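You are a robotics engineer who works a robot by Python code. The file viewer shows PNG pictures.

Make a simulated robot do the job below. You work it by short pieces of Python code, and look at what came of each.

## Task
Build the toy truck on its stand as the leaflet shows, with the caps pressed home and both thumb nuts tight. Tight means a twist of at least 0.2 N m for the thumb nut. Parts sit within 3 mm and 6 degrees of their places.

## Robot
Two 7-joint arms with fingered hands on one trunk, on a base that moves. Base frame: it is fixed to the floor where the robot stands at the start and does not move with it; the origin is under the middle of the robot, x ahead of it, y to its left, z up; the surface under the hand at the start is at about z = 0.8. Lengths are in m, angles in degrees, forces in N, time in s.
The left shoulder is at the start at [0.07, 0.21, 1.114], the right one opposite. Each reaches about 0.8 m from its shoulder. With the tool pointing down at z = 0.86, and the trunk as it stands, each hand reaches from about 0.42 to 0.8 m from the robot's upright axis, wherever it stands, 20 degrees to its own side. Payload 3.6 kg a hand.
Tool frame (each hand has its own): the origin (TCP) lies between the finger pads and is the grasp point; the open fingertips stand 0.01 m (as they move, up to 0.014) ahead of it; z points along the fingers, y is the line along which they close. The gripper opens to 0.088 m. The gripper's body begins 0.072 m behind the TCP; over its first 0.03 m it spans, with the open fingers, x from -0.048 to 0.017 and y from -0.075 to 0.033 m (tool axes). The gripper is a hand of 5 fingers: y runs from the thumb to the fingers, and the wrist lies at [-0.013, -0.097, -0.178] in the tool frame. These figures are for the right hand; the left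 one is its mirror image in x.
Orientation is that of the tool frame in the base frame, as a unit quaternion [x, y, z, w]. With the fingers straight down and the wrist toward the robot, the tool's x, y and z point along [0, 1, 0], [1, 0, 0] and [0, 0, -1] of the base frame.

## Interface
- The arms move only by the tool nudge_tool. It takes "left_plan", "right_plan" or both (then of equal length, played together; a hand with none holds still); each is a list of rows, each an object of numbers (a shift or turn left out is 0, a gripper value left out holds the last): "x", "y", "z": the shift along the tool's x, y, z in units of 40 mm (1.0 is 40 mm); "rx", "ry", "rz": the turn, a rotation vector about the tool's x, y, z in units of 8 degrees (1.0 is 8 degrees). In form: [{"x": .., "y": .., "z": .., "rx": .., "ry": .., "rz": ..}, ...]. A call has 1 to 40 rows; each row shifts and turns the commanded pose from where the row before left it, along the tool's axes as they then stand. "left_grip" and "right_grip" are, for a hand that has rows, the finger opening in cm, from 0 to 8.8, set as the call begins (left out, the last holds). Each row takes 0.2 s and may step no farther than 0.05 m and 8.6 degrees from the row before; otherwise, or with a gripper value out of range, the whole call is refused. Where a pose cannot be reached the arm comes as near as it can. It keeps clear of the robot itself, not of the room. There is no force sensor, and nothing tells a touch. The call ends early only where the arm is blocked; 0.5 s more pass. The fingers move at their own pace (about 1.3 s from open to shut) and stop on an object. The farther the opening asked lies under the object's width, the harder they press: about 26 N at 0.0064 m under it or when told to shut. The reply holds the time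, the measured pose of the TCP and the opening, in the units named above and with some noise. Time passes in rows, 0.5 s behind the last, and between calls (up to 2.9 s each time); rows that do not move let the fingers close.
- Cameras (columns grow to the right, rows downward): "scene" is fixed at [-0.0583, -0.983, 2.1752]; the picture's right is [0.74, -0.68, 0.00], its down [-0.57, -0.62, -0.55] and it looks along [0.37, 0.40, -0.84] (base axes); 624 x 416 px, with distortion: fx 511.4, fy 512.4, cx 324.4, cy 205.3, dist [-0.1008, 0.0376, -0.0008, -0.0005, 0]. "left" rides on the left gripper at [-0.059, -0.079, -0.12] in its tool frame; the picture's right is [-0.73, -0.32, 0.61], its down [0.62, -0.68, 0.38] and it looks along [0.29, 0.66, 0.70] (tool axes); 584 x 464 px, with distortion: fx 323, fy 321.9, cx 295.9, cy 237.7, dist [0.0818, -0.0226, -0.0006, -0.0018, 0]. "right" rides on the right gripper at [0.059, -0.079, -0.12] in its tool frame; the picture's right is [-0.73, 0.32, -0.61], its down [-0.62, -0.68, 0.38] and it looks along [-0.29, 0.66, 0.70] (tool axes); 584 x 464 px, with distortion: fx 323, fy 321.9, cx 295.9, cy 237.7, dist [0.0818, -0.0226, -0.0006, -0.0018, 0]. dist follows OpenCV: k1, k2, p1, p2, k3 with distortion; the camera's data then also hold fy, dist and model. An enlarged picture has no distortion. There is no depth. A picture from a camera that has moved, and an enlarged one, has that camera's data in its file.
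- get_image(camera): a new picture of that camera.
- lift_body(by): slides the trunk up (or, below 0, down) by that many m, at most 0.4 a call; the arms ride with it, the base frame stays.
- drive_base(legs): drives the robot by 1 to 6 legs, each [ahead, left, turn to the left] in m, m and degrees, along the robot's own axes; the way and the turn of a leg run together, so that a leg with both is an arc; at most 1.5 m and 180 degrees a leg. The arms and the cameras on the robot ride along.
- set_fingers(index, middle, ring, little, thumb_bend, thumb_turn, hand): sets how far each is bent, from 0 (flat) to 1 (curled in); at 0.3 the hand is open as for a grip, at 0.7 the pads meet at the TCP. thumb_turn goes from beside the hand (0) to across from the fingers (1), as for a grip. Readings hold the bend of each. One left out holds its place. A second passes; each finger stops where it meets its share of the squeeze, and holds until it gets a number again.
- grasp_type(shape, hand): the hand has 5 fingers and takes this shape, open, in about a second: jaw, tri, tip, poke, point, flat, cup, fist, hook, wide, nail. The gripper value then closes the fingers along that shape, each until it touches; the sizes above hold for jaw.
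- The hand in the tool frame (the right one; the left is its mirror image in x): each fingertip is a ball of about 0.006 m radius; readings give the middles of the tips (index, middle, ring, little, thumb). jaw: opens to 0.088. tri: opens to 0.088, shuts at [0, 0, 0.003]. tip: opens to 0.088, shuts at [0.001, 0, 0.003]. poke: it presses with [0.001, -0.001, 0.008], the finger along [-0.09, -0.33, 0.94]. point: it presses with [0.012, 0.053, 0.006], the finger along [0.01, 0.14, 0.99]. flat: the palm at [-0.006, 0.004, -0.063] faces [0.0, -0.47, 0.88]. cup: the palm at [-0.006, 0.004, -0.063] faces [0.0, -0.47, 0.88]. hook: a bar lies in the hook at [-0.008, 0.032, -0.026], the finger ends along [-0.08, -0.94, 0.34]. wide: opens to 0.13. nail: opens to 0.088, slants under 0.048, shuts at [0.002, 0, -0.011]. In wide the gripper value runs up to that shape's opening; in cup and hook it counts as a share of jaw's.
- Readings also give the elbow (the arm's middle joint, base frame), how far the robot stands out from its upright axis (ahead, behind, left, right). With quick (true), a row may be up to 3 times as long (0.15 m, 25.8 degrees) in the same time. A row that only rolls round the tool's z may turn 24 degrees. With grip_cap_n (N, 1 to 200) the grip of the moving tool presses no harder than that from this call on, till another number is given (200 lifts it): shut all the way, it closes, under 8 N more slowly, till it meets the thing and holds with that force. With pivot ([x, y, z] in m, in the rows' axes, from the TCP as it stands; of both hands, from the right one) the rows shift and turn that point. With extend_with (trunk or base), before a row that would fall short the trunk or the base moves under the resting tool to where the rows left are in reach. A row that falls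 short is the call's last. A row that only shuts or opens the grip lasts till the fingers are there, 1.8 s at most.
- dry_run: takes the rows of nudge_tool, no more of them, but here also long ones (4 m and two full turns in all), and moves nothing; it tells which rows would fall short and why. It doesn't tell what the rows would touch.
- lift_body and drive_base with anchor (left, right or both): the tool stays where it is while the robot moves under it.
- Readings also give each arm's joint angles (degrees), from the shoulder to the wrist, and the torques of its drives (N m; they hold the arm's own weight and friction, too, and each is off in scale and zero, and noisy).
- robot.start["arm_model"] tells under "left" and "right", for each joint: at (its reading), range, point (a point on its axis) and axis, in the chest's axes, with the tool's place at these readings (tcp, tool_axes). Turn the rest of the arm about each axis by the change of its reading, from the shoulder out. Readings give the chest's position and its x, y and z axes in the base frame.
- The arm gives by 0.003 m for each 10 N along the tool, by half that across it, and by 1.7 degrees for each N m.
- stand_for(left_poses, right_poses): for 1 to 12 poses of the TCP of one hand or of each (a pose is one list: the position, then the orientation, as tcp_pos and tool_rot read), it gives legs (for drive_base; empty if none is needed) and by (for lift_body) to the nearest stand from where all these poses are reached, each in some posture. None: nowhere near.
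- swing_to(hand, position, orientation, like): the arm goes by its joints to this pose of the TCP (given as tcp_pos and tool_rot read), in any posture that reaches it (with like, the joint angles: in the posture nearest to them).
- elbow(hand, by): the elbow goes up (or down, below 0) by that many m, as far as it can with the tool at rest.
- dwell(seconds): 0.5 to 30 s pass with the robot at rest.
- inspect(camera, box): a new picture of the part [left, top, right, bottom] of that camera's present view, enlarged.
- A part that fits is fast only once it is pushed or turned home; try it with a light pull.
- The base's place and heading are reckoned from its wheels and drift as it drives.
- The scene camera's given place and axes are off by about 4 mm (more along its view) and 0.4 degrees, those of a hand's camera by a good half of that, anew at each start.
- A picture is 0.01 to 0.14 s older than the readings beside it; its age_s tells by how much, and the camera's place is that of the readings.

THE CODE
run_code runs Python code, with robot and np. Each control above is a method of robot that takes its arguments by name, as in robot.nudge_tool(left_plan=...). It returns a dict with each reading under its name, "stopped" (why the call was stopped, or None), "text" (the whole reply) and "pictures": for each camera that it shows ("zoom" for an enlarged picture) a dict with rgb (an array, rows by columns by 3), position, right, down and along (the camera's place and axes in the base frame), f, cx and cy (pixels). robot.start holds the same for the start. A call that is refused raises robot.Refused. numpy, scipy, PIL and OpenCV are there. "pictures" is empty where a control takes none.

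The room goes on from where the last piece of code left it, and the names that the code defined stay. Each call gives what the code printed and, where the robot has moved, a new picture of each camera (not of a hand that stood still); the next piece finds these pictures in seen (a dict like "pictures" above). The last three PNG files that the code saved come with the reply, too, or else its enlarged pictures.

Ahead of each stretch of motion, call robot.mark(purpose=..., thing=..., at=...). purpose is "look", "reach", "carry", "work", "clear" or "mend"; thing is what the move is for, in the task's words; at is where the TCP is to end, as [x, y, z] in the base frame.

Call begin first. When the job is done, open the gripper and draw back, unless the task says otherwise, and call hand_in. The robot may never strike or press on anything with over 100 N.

Request:
begin()

```text
The code runs in /workdir/runs/start0.
t: 0.0
left_tcp_pos: [0.5435, 0.1601, 1.1027]
left_tool_rot: [0.707, 0.707, 0.0, 0.0]
left_grip_width: 0.088
left_shape: jaw
left_bend: [0.3, 0.3, 0.3, 0.3, 0.3, 0.97]
left_fingertips: [[-0.0057, 0.0485, 0.0018], [0.0094, 0.0499, 0.0027], [0.0226, 0.0498, -0.0001], [0.0359, 0.0478, -0.0162], [0.0005, -0.0502, 0.0014]]
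left_joint angles: [117.9, 45.3, -94.6, 104.7, 80.8, -80.9, 60.4]
left_joint torques: [16.01, -1.98, 4.32, -1.91, -0.38, 0.27, -0.08]
left_elbow: [0.2803, 0.4097, 1.2222]
right_tcp_pos: [0.4875, -0.2911, 1.1566]
right_tool_rot: [0.707, 0.707, -0.001, 0.0]
right_grip_width: 0.0874
right_shape: jaw
right_bend: [0.3, 0.3, 0.3, 0.3, 0.3, 0.97]
right_fingertips: [[0.0047, 0.0497, 0.0016], [-0.0086, 0.0492, 0.0036], [-0.0239, 0.0498, -0.0002], [-0.0362, 0.0475, -0.016], [0.0005, -0.0495, 0.0015]]
right_joint angles: [-10.3, 128.9, 29.7, 107.9, 109.3, -60.6, 37.9]
right_joint torques: [8.6, 4.25, 3.63, -3.78, -0.24, 0.45, 0.12]
right_elbow: [0.1307, -0.4431, 1.3111]
trunk travel left (down, up): [-0.65, 0.29]
robot x, y, heading: [-0.0009, -0.001, -0.1]
stands out: [0.607, 0.267, 0.474, 0.519]
chest position: [0.0022, -0.0001, 1.114]
chest axes: [[1.0, 0.0, -0.0024], [0.0, 1.0, 0.0003], [0.0024, -0.0003, 1.0]]
at 0 s; pictures: scene, right, left
```

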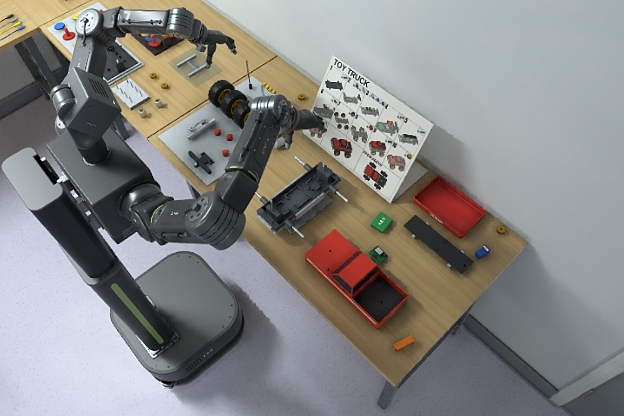

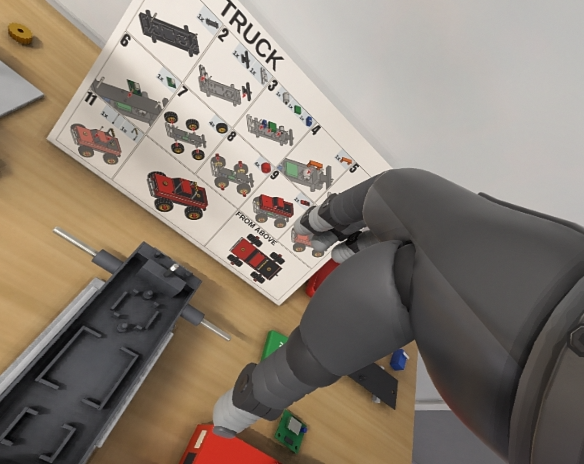

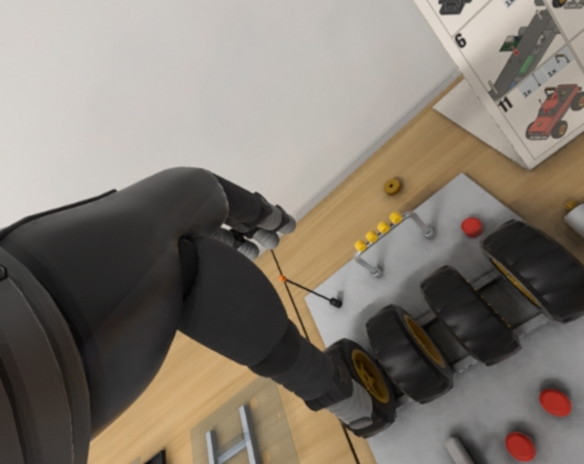

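```python
import json
print(robot.start.keys())
print(json.dumps(robot.start["arm_model"]))
for k,v in robot.start["pictures"].items():
    print(k,{a:b for a,b in v.items() if a!='rgb'})
import cv2, os
from PIL import Image
print(os.getcwd(), os.listdir('.'))
def zoom(cam,box,name):
    r=robot.inspect(camera=cam,box=box)
    p=r["pictures"]["zoom"]
    Image.fromarray(p["rgb"]).save(name)
    return p
p=zoom("right",[40,0,400,310],"l1.png")
print(p["rgb"].shape,{a:b for a,b in p.items() if a!='rgb'})
p=zoom("scene",[300,45,440,205],"l2.png")
```

```text
dict_keys(['stopped', 'text', 't', 'left_tcp_pos', 'left_tool_rot', 'left_grip_width', 'left_shape', 'left_bend', 'left_fingertips', 'left_joint angles', 'left_joint torques', 'left_elbow', 'right_tcp_pos', 'right_tool_rot', 'right_grip_width', 'right_shape', 'right_bend', 'right_fingertips', 'right_joint angles', 'right_joint torques', 'right_elbow', 'trunk travel left (down, up)', 'robot x, y, heading', 'stands out', 'chest position', 'chest axes', 'pictures', 'arm_model'])
{"left": {"at": [117.86, 45.29, -94.64, 104.71, 80.79, -80.92, 60.45], "range": [[-66.0, 170.0], [-23.0, 147.0], [-147.0, 147.0], [2.0, 144.0], [-164.0, 164.0], [-81.0, 81.0], [-172.0, 172.0]], "point": [[0.0673, 0.1427, 0.0003], [0.0673, 0.2107, 0.0002], [0.1244, 0.2761, 0.0306], [0.2772, 0.4083, 0.1091], [0.3446, 0.3431, 0.136], [0.4405, 0.1731, 0.1695], [0.4737, 0.1731, 0.1257]], "axis": [[0.0, -1.0, 0.0003], [-0.4694, 0.0003, 0.883], [-0.6212, -0.7108, -0.33], [0.4171, 0.0566, -0.9071], [-0.4839, 0.8586, -0.169], [-0.6927, -0.4938, -0.5257], [-0.6045, -0.0001, 0.7966]], "slides": [false, false, false, false, false, false, false], "tcp": [0.538, 0.1605, -0.008], "tool_axes": [[-0.0006, 1.0, -0.0004], [1.0, 0.0006, 0.0034], [0.0034, -0.0004, -1.0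]]}, "right": {"at": [-10.3, 128.86, 29.68, 107.92, 109.31, -60.61, 37.87], "range": [[-66.0, 170.0], [-23.0, 147.0], [-147.0, 147.0], [2.0, 144.0], [-164.0, 164.0], [-81.0, 81.0], [-172.0, 172.0]], "point": [[0.0673, -0.142, 0.0004], [0.0673, -0.2099, 0.0004], [0.0775, -0.2816, 0.0572], [0.1281, -0.4397, 0.1965], [0.2181, -0.4086, 0.218], [0.3853, -0.3026, 0.2229], [0.4186, -0.3026, 0.1791]], "axis": [[0.0, -1.0, 0.0003], [-0.9843, 0.0001, 0.1764], [0.1107, -0.7785, 0.6178], [-0.368, 0.5453, 0.7531], [0.8444, 0.5351, 0.0251], [0.4891, -0.7892, 0.3714], [0.6048, 0.0001, -0.7964]], "slides": [false, false, false, false, false, false, false], "tcp": [0.4829, -0.29, 0.0455], "tool_axes": [[-0.0004, 1.0, -0.0002], [1.0, 0.0004, 0.0038], [0.0038, -0.0002, -1.0]]}}
scene {'position': array([-0.0583, -0.983 ,  2.1752]), 'right': array([ 0.7365, -0.6764,  0.    ]), 'down': array([-0.5653, -0.6155, -0.5492]), 'along': array([ 0.3715,  0.4045, -0.8357]), 'f': 511.4, 'cx': 324.4, 'cy': 205.3, 'fy': 512.4, 'dist': array([-0.1008,  0.0376, -0.0008, -0.0005,  0.    ]), 'model': 'radial', 'age_s': 0.043}
right {'position': array([ 0.4097, -0.2325,  1.2772]), 'right': array([ 0.3234, -0.726 ,  0.6069]), 'down': array([-0.6814, -0.6238, -0.383 ]), 'along': array([ 0.6566, -0.2896, -0.6964]), 'f': 323.0, 'cx': 295.9, 'cy': 237.7, 'fy': 321.9, 'dist': array([ 0.0818, -0.0226, -0.0006, -0.0018,  0.    ]), 'model': 'radial', 'age_s': 0.045}
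left {'position': array([0.4646, 0.0993, 1.2247]), 'right': array([-0.3245, -0.7258, -0.6066]), 'down': array([-0.6812,  0.6242, -0.3823]), 'along': array([ 0.6562,  0.2891, -0.697 ]), 'f': 323.0, 'cx': 295.9, 'cy': 237.7, 'fy': 321.9, 'dist': array([ 0.0818, -0.0226, -0.0006, -0.0018,  0.    ]), 'model': 'radial', 'age_s': 0.033}
/workdir/runs/start0 ['now.json', '.link', '.new', '.mark', '.shown', 'printed.txt', 'pics']
(462, 584, 3) {'position': array([ 0.4097, -0.2325,  1.2772]), 'right': array([ 0.3234, -0.726 ,  0.6069]), 'down': array([-0.6814, -0.6238, -0.383 ]), 'along': array([ 0.6566, -0.2896, -0.6964]), 'f': 495.6, 'cx': 400.5, 'cy': 351.7, 'age_s': 0.045}
at 0 s; pictures: l1.png, l2.png
```

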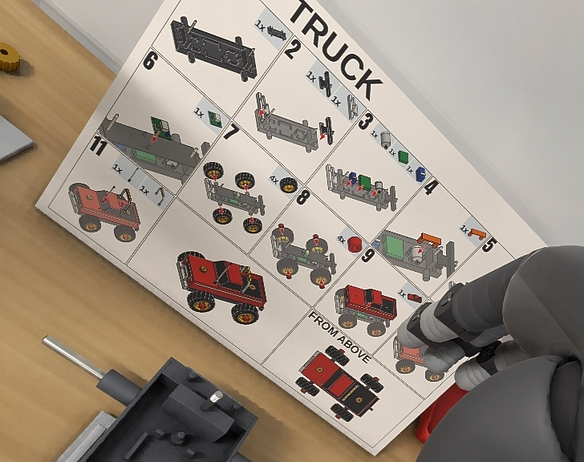

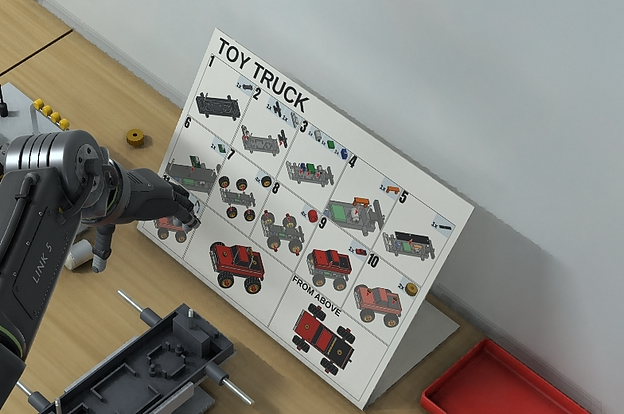

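```python
p=zoom("right",[120,0,230,88],"l1.png")
p=zoom("right",[185,40,295,128],"l2.png")
p=zoom("right",[235,70,345,158],"l3.png")
```

```text
at 0 s; pictures: l1.png, l2.png, l3.png
```

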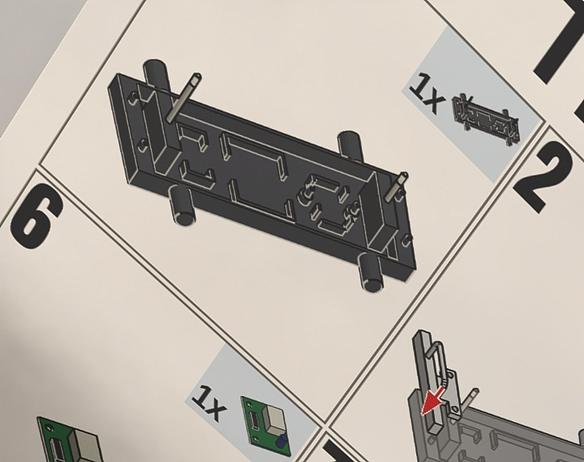

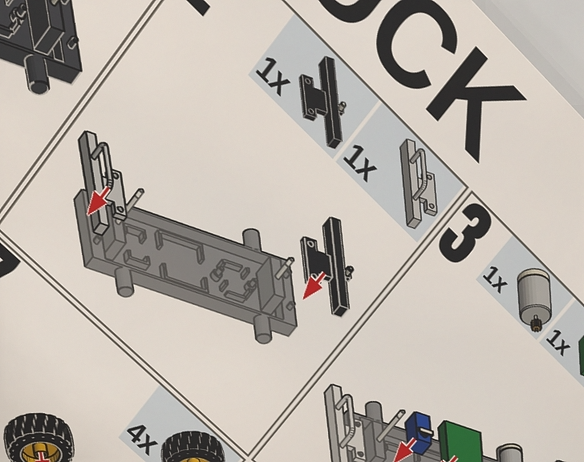

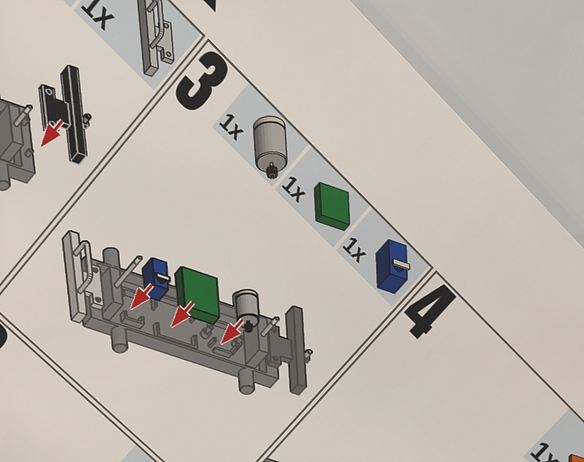

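```python
lib = r'''
import numpy as np, cv2
from PIL import Image, ImageDraw
from scipy.spatial.transform import Rotation as Rot
def proj(p,P):
    P=np.asarray(P,float); d=P-p['position']
    x=d@p['right']; y=d@p['down']; z=d@p['along']
    x=x/z; y=y/z
    if 'dist' in p:
        k1,k2,p1,p2,k3=p['dist']; r2=x*x+y*y; s=1+k1*r2+k2*r2*r2+k3*r2**3
        x,y=x*s+2*p1*x*y+p2*(r2+2*x*x), y*s+p1*(r2+2*y*y)+2*p2*x*y
    return np.stack([p['f']*x+p['cx'],p.get('fy',p['f'])*y+p['cy']],-1)
def ray(p,uv):
    uv=np.asarray(uv,float)
    x0=(uv[...,0]-p['cx'])/p['f']; y0=(uv[...,1]-p['cy'])/p.get('fy',p['f'])
    x,y=x0,y0
    if 'dist' in p:
        k1,k2,p1,p2,k3=p['dist']
        for i in range(20):
            r2=x*x+y*y; s=1+k1*r2+k2*r2*r2+k3*r2**3
            x,y=(x0-2*p1*x*y-p2*(r2+2*x*x))/s,(y0-p1*(r2+2*y*y)-2*p2*x*y)/s
    d=x[...,None]*p['right']+y[...,None]*p['down']+p['along']
    return d/np.linalg.norm(d,axis=-1,keepdims=True)
def onz(p,uv,z):
    d=ray(p,uv); t=(z-p['position'][2])/d[...,2]
    return p['position']+d*t[...,None]
def tri(obs):
    A=np.zeros((3,3)); b=np.zeros(3)
    for p,uv in obs:
        d=ray(p,uv); M=np.eye(3)-np.outer(d,d); A+=M; b+=M@p['position']
    X=np.linalg.solve(A,b)
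    res=[np.linalg.norm(np.cross(X-p['position'],ray(p,uv))) for p,uv in obs]
    return X,np.round(res,4)
def save(a,name):
    Image.fromarray(np.ascontiguousarray(a)).save(name)
'''
open('lib.py','w').write(lib); exec(lib)
SZ={'scene':(624,416),'left':(584,464),'right':(584,464)}
def zoom(cam,box,name=None):
    r=robot.inspect(camera=cam,box=[int(round(b)) for b in box])
    p=r["pictures"]["zoom"]
    if name: save(p["rgb"],name)
    return p
def tiles(cam,box,k=6):
    W,H=SZ[cam]; w=int(np.ceil(W/k)); h=int(np.ceil(H/k))
    l,t,r,b=box; l=max(0,l);t=max(0,t);r=min(W,r);b=min(H,b)
    nx=max(1,int(np.ceil((r-l-w)/(w*0.85)))+1); ny=max(1,int(np.ceil((b-t-h)/(h*0.85)))+1)
    xs=np.linspace(l,r-w,nx) if nx>1 else [(l+r-w)/2]
    ys=np.linspace(t,b-h,ny) if ny>1 else [(t+b-h)/2]
    out=[]
    for y in ys:
        for x in xs:
            x=int(np.clip(x,0,W-w)); y=int(np.clip(y,0,H-h))
            out.append(zoom(cam,[x,y,x+w,y+h]))
    return out
def render(ps,P):
    acc=np.zeros(P.shape[:2]+(3,),np.float32); ws=np.zeros(P.shape[:2],np.float32)
    for p in ps:
        uv=proj(p,P).astype(np.float32); H,W=p['rgb'].shape[:2]
        w=np.clip(np.minimum(np.minimum(uv[...,0],W-1-uv[...,0]),np.minimum(uv[...,1],H-1-uv[...,1])),0,20)**2*(p['f']/300)**4
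        w=w*(((P-p['position'])@p['along'])>0)
        im=cv2.remap(p['rgb'],uv[...,0],uv[...,1],cv2.INTER_CUBIC)
        acc+=im*w[...,None]; ws+=w
    return np.clip(acc/np.maximum(ws,1e-6)[...,None],0,255).astype(np.uint8)
S0=robot.start['pictures']
import time
t0=time.time()
Ts=tiles('scene',[305,50,440,205])
print(len(Ts),time.time()-t0)
pz=zoom("scene",[300,45,440,205])
pr=zoom("right",[40,0,400,310])
# leaflet corners
BL=tri([(pz,(137,229)),(pr,(35,205))]); BR=tri([(pz,(362,410)),(pr,(374,456))])
print(BL,BR)
print(tri([(pz,(135,136)),(pr,(8,58))]))
print(tri([(pz,(191,313)),(pr,(219,396))]))
print(tri([(pz,(120,292)),(pr,(45,340))]))
```

```text
6 4.272038459777832
(array([ 0.71439467, -0.02198738,  0.77552496]), array([0.0026, 0.0026])) (array([ 0.70751375, -0.45815889,  0.80119775]), array([0.0053, 0.0053]))
(array([0.82784255, 0.10885427, 0.78540108]), array([0.002, 0.002]))
(array([ 0.59553947, -0.26299768,  0.91456739]), array([0.0038, 0.0038]))
(array([ 0.58116264, -0.14065844,  0.85445376]), array([0.0053, 0.0053]))
at 0 s; pictures: 012_zoom.png, 013_zoom.png, 014_zoom.png
```

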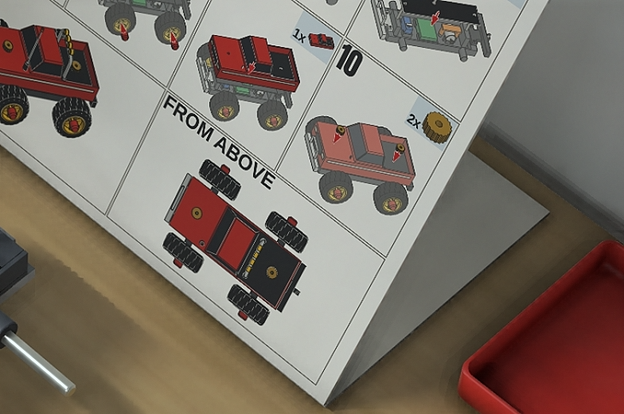

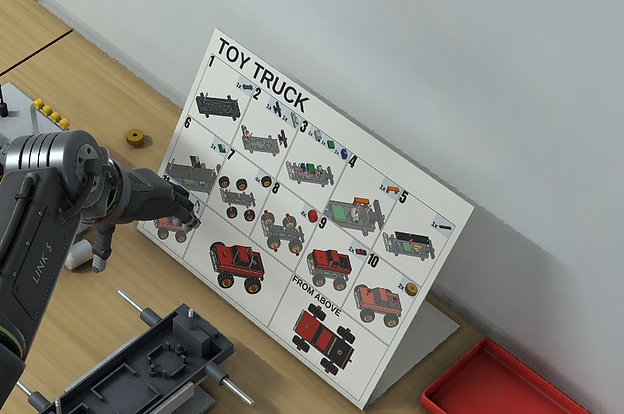

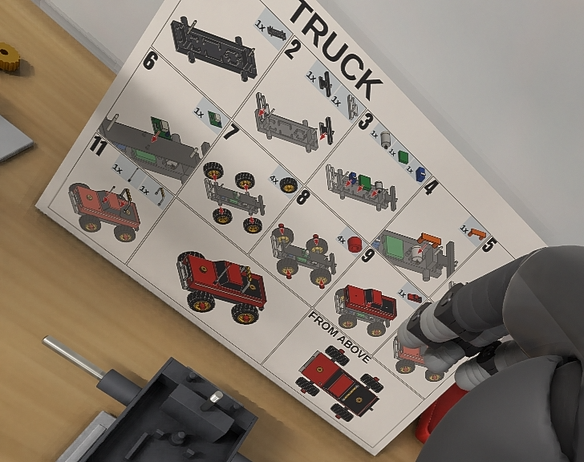

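```python
def planeview(ps,pref,corners,W,H,sub=(0,0,1,1)):
    Hm=cv2.getPerspectiveTransform(np.float32([[0,0],[1,0],[1,1],[0,1]]),np.float32(corners))
    u,v=np.meshgrid(np.linspace(sub[0],sub[2],W),np.linspace(sub[1],sub[3],H))
    q=cv2.perspectiveTransform(np.stack([u,v],-1).reshape(-1,1,2),Hm).reshape(H,W,2)
    P=pref['position']+ray(pref,q)
    return render(ps,P)
cs=[(215,28),(474,207),(362,410),(137,229)]
save(planeview(Ts,pz,cs,1400,1000),'l1.png')
```

```text
at 0 s; pictures: l1.png
```

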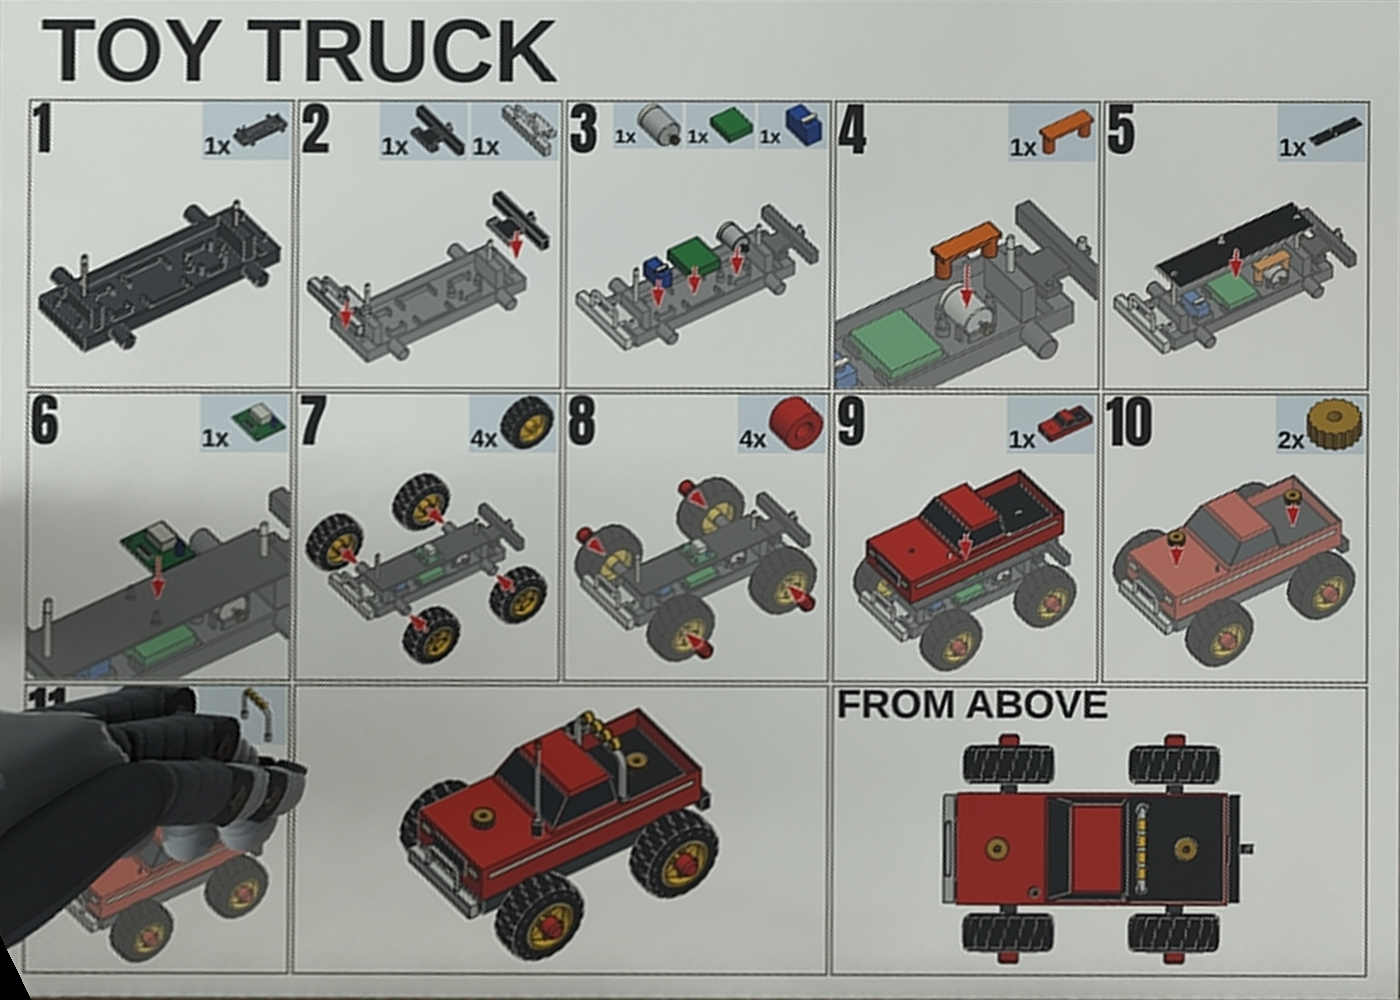

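```python
Tr=tiles('right',[45,0,370,305])
print(len(Tr))
# homography leaflet(1400x1000 px) -> pr
src=np.float32([[0,1000],[1400,1000],[293,390],[831,684],[565,100],[1100,390],[26,684]])
dst=np.float32([[35,205],[374,456],[218,121],[310,307],[361,111],[428,293],[94,135]])
src=np.float32([[0,1000],[1400,1000],[293,390],[831,684],[565,100]])
dst=np.float32([[35,205],[374,456],[227,121],[310,307],[361,111]])
Hl,_=cv2.findHomography(src,dst)
csr=cv2.perspectiveTransform(np.float32([[[0,0],[1400,0],[1400,1000],[0,1000]]]),Hl)[0]
save(planeview(Tr,pr,csr,1500,800,(0,0.08,0.42,0.4)),'l1.png')
save(planeview(Tr,pr,csr,1500,800,(0.39,0.08,0.81,0.4)),'l2.png')
save(planeview(Tr,pr,csr,1500,1000,(0,0.38,0.62,1.0)),'l3.png')
```

```text
20
at 0 s; pictures: l1.png, l2.png, l3.png
```

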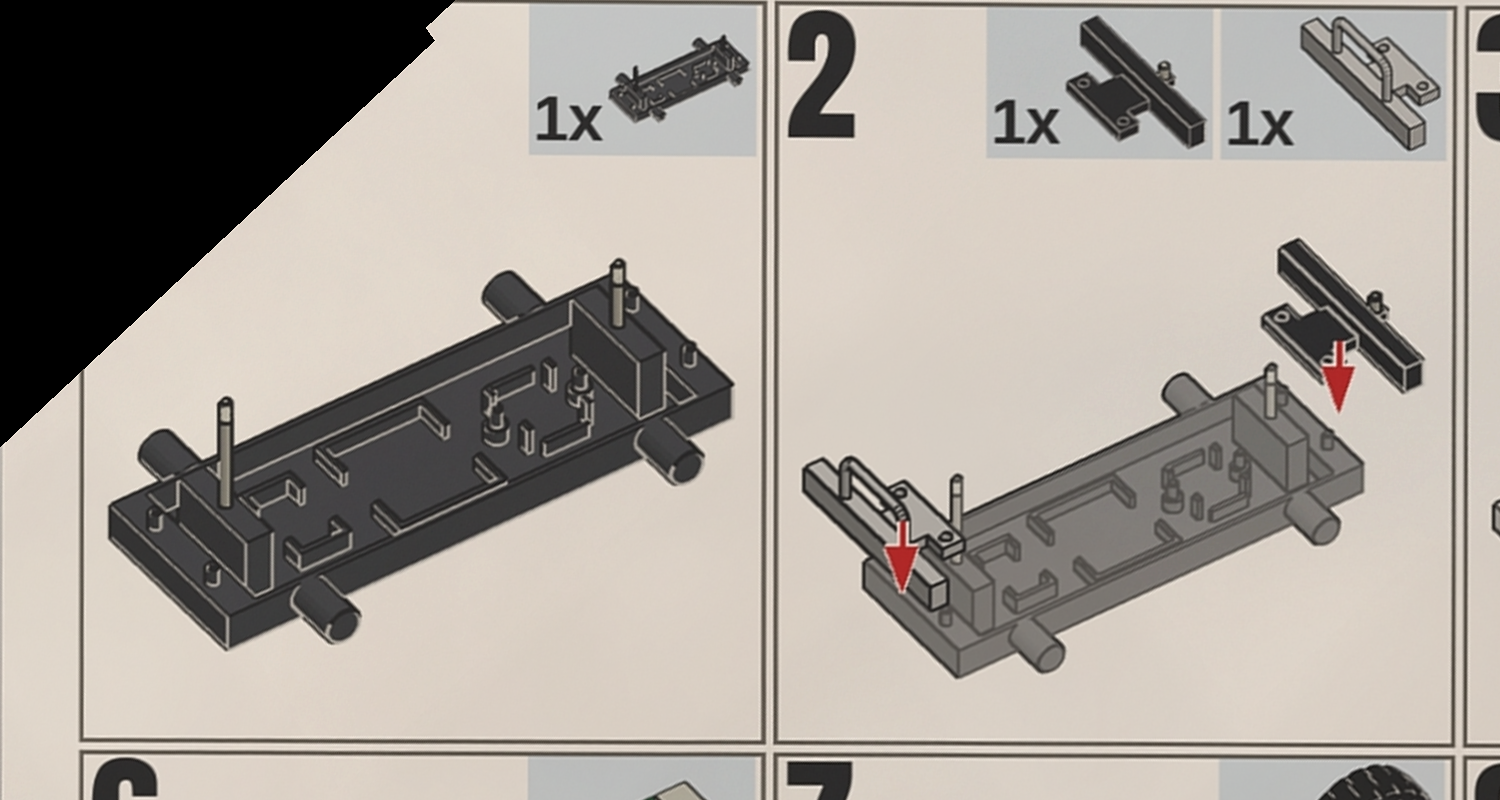

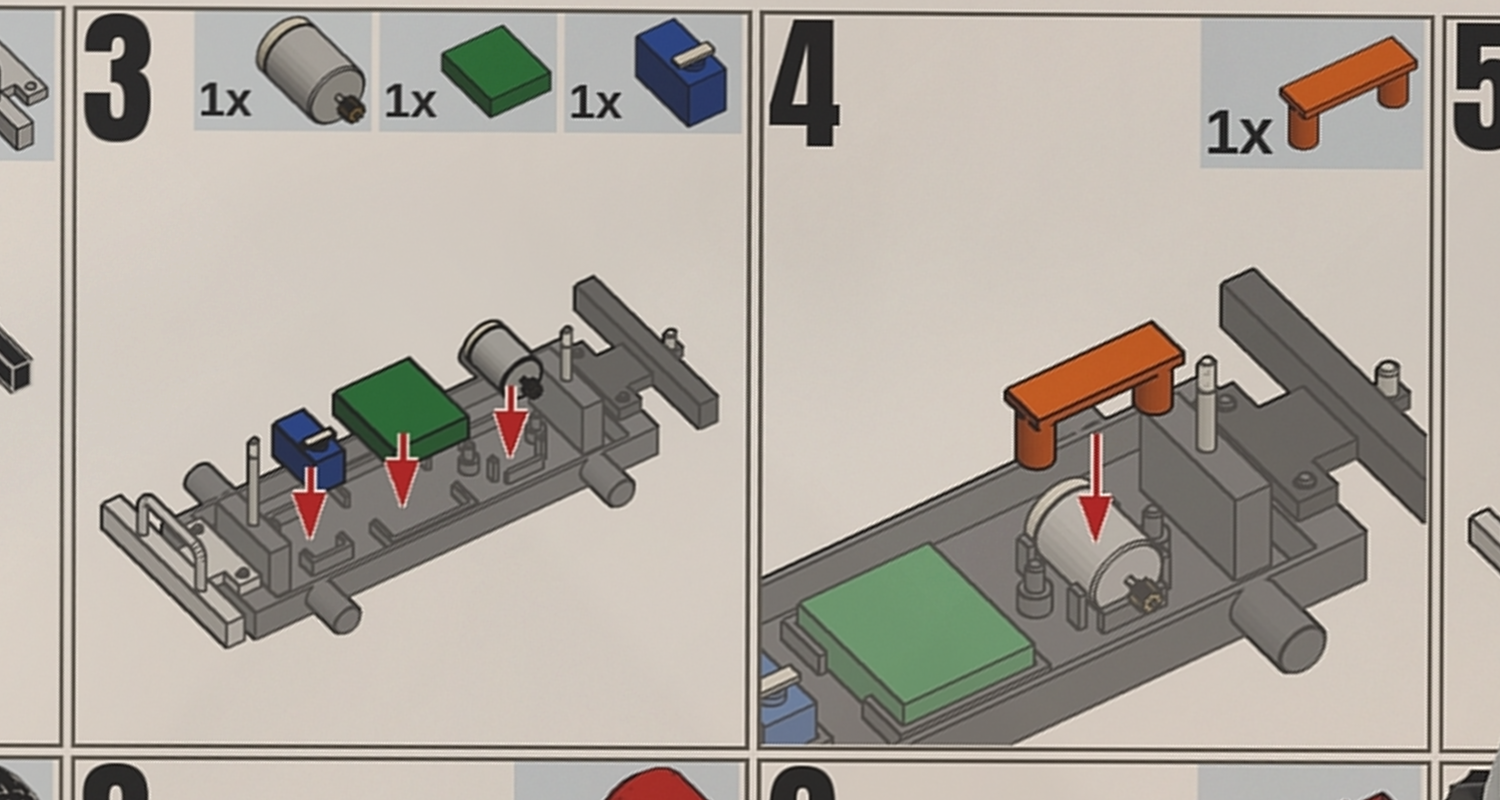

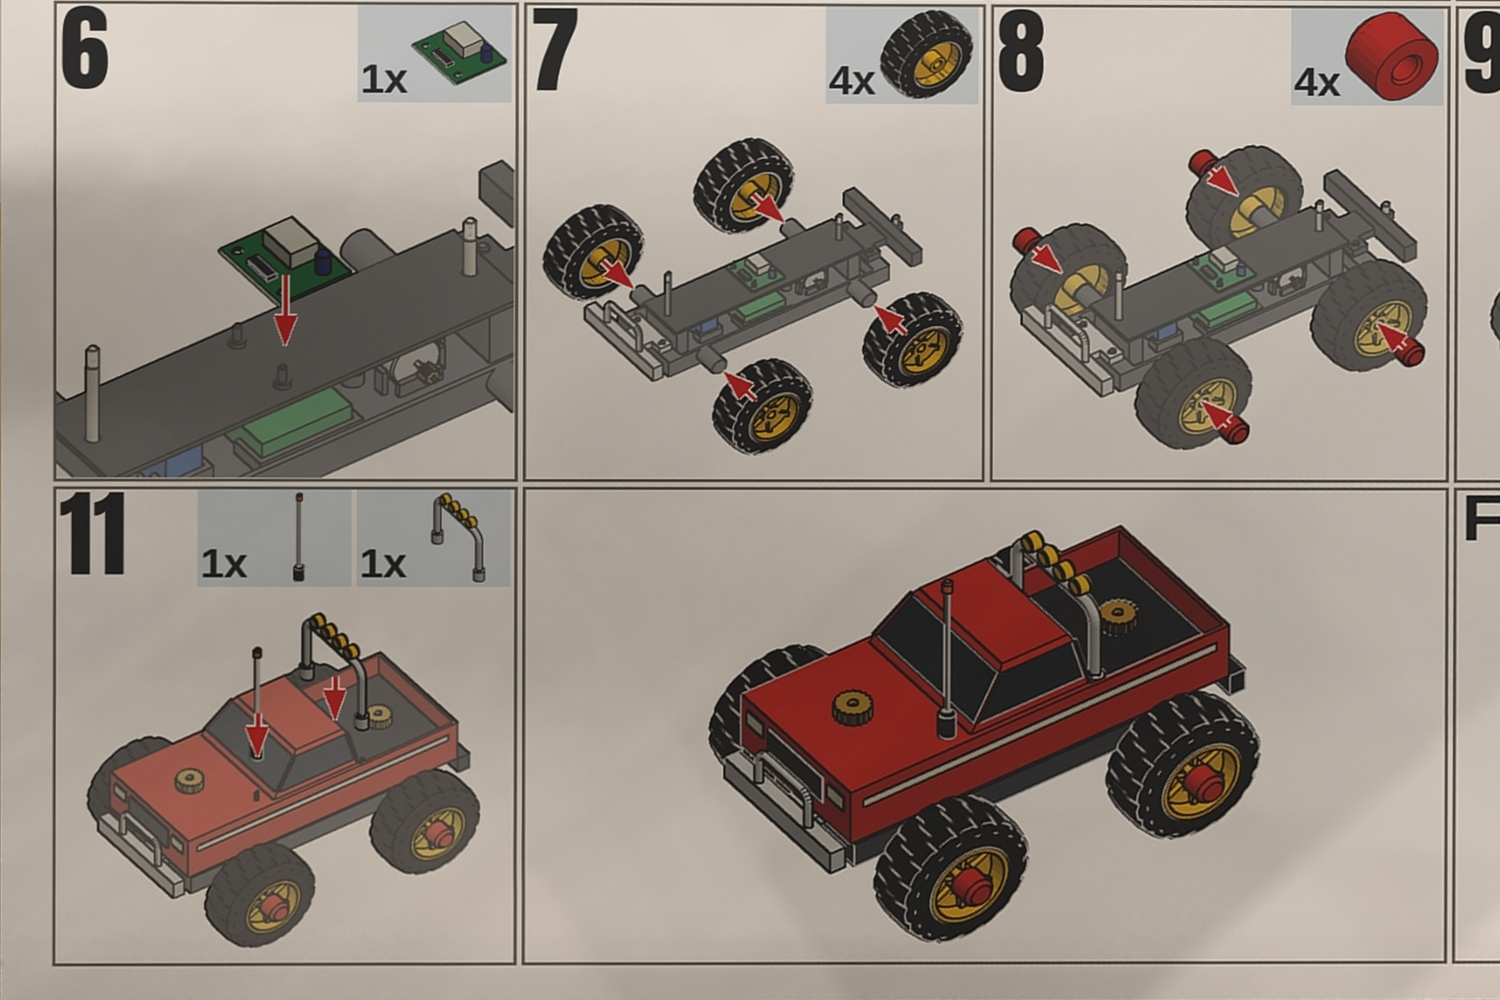

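```python
TA=tiles('scene',[100,40,540,390])
print(len(TA))
def ortho(ps,x0,x1,y0,y1,z,res=0.001,grid=0.05,name=None,marks=None,gain=1.0):
    # image up = +x, image left = +y
    xs=np.arange(x1,x0,-res); ys=np.arange(y1,y0,-res)
    Y,X=np.meshgrid(ys,xs); P=np.stack([X,Y,np.full_like(X,z)],-1)
    im=render(ps,P)
    if gain!=1: im=(255*(im/255.)**(1/gain)).astype(np.uint8)
    I=Image.fromarray(im); d=ImageDraw.Draw(I)
    if grid:
        gx=np.arange(np.ceil(x0/grid)*grid,x1,grid); gy=np.arange(np.ceil(y0/grid)*grid,y1,grid)
        for x in gx:
            d.text((2,(x1-x)/res-5),'%.3f'%x,fill=(0,255,255))
            for y in gy:
                u,v=(y1-y)/res,(x1-x)/res
                d.line([u-3,v,u+3,v],fill=(0,255,255)); d.line([u,v-3,u,v+3],fill=(0,255,255))
        for y in gy: d.text(((y1-y)/res-14,2),'%.3f'%y,fill=(0,255,255))
    if marks is not None:
        for m in marks:
            u,v=(y1-m[1])/res,(x1-m[0])/res; d.ellipse([u-3,v-3,u+3,v+3],outline=(255,0,255))
    if name: I.save(name)
    return np.array(I)
_=ortho(TA,0.2,0.95,-1.0,0.6,0.78,0.001,0.1,'l1.png')
def view(ps,pref,box,scale,name=None,gain=1.0):
    l,t,r,b=box
    u,v=np.meshgrid(np.arange(l,r,1/scale),np.arange(t,b,1/scale))
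    im=render(ps,pref['position']+ray(pref,np.stack([u,v],-1)))
    if gain!=1: im=(255*(im/255.)**(1/gain)).astype(np.uint8)
    if name: save(im,name)
    return im
_=view(TA,S0['scene'],[140,50,350,245],6,'l2.png')
_=view(TA,S0['scene'],[290,160,530,360],6,'l3.png')
```

```text
30
at 0 s; pictures: l1.png, l2.png, l3.png
```

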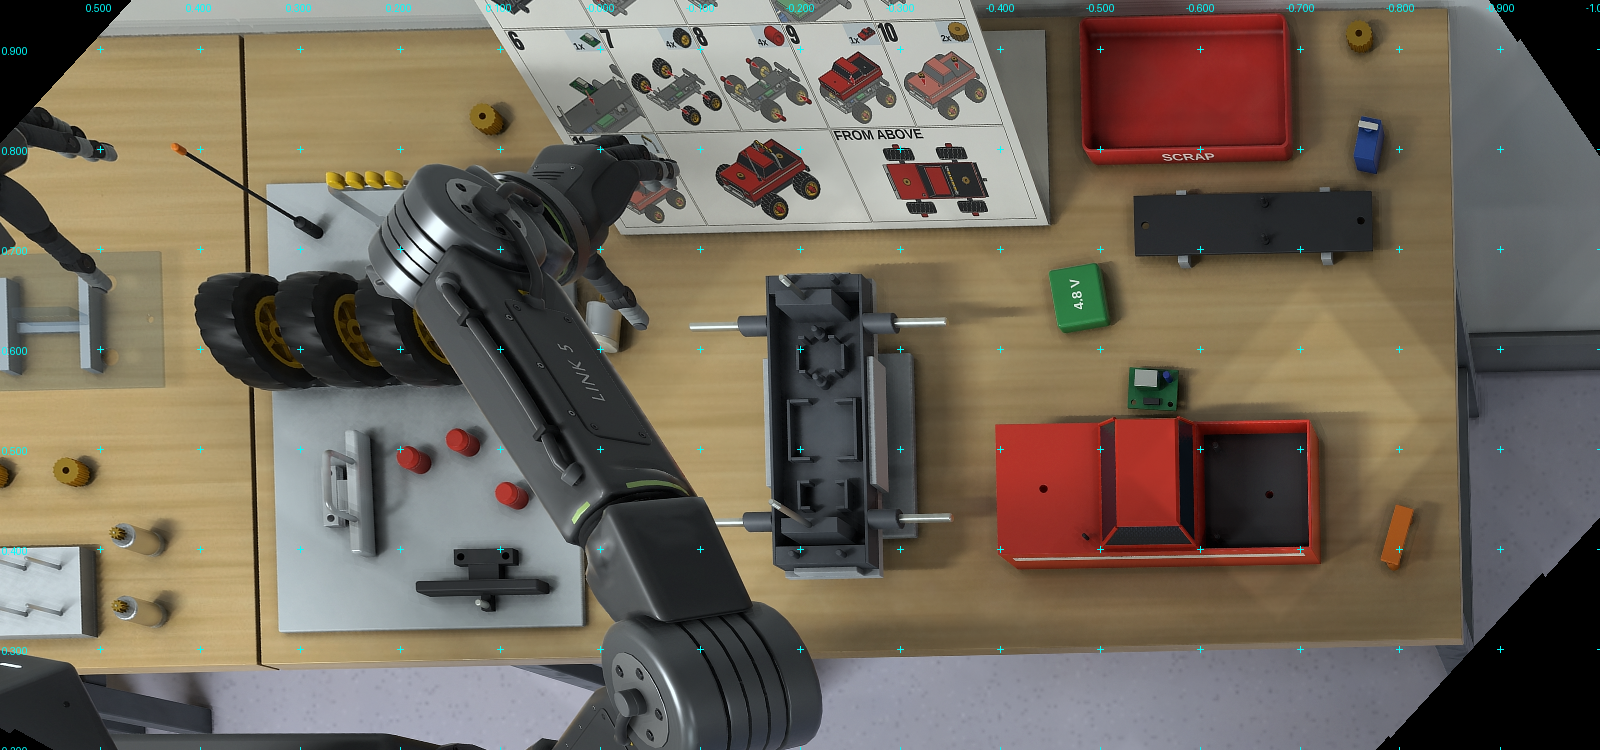

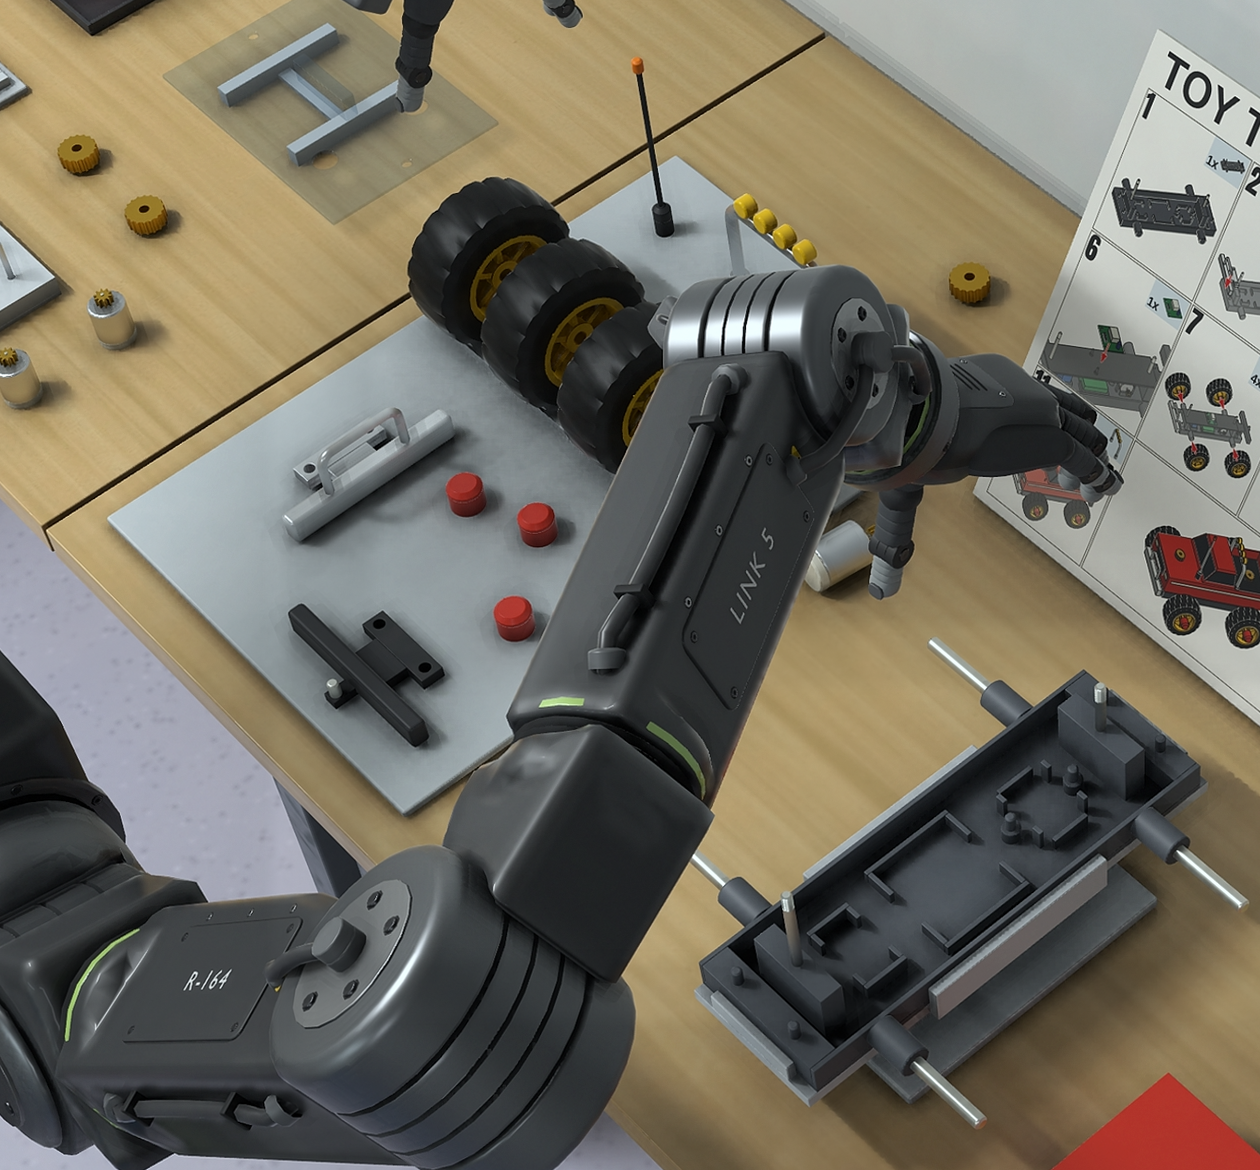

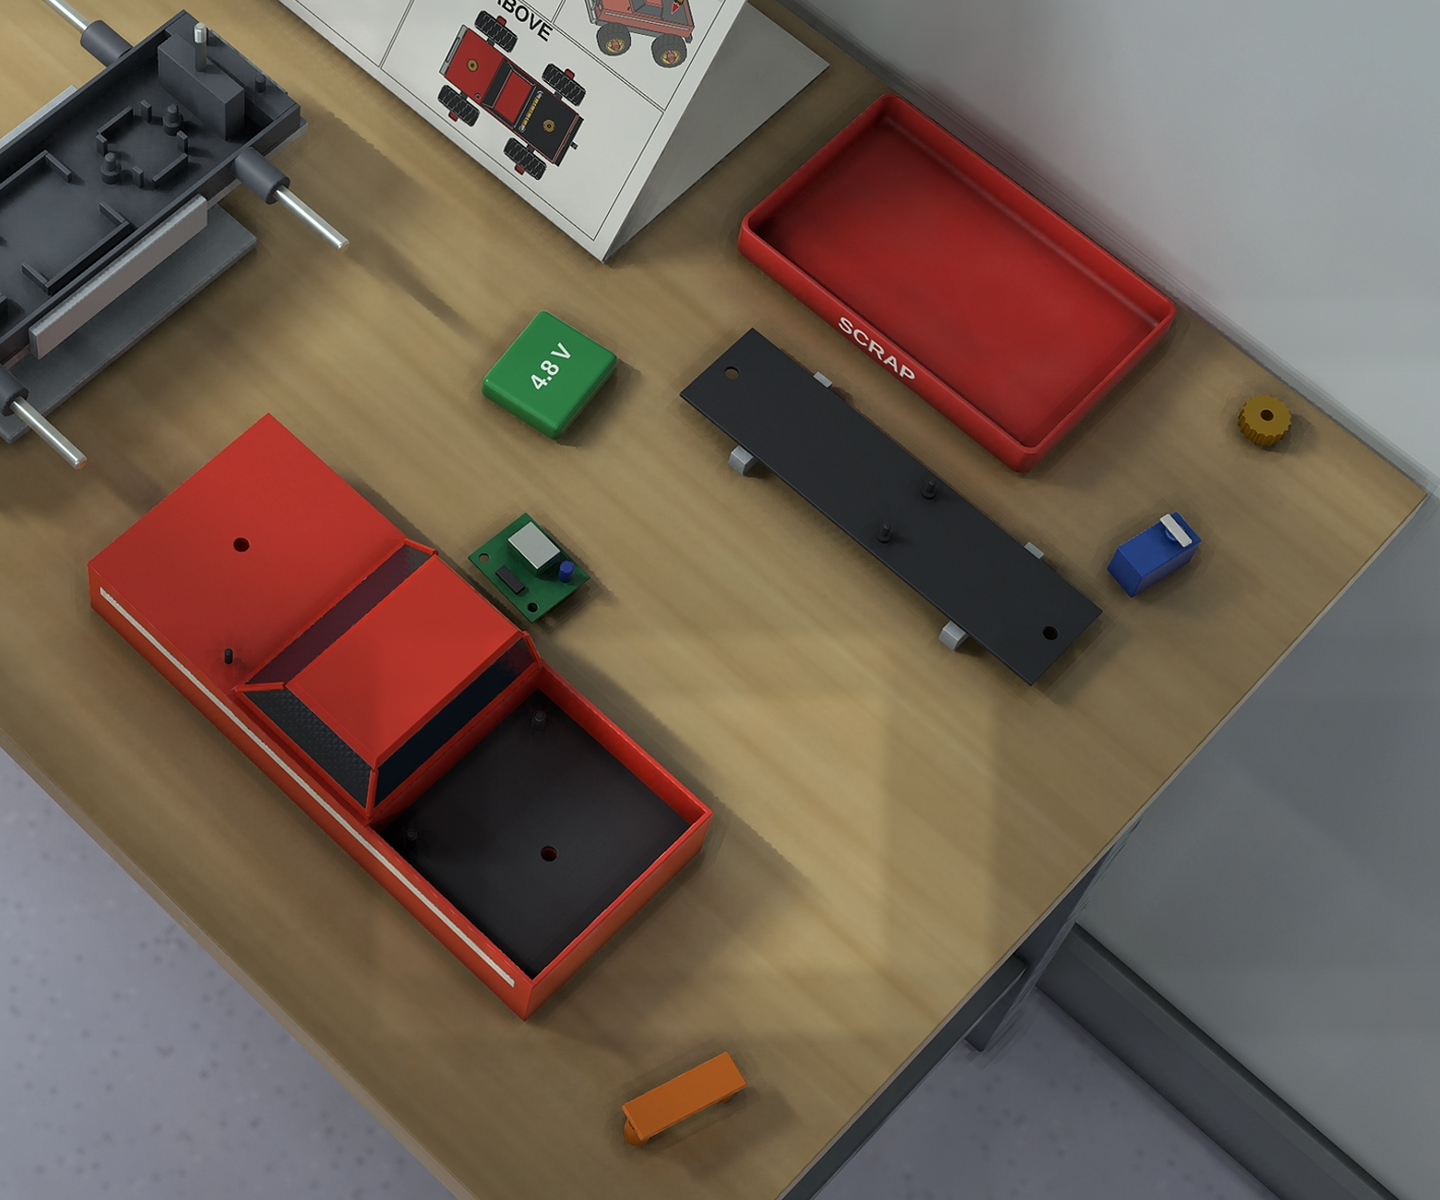

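```python
np.set_printoptions(precision=4,suppress=True,linewidth=160)
for i in range(4):
    r=robot.get_image(camera='left')
    p=r['pictures']['left']
    print(r.get('t'),r.get('left_tcp_pos'),r.get('left_tool_rot'),p['position'],p['along'],p['right'])
print(r.keys()); print(r['text'])
TL=tiles('left',[280,150,584,464])
TR2=tiles('right',[0,210,420,464])
_=view(TL,S0['left'],[280,160,584,464],4,'l1.png',1.3)
_=view(TR2,S0['right'],[0,210,420,464],4,'l2.png',1.3)
```

```text
None None None [0.4646 0.0993 1.2247] [ 0.6562  0.2891 -0.697 ] [-0.3245 -0.7258 -0.6066]
None None None [0.4646 0.0993 1.2247] [ 0.6562  0.2891 -0.697 ] [-0.3245 -0.7258 -0.6066]
None None None [0.4646 0.0993 1.2247] [ 0.6562  0.2891 -0.697 ] [-0.3245 -0.7258 -0.6066]
None None None [0.4646 0.0993 1.2247] [ 0.6562  0.2891 -0.697 ] [-0.3245 -0.7258 -0.6066]
dict_keys(['stopped', 'text', 'taken', 'pictures'])
taken
at 0 s; pictures: l1.png, l2.png
```

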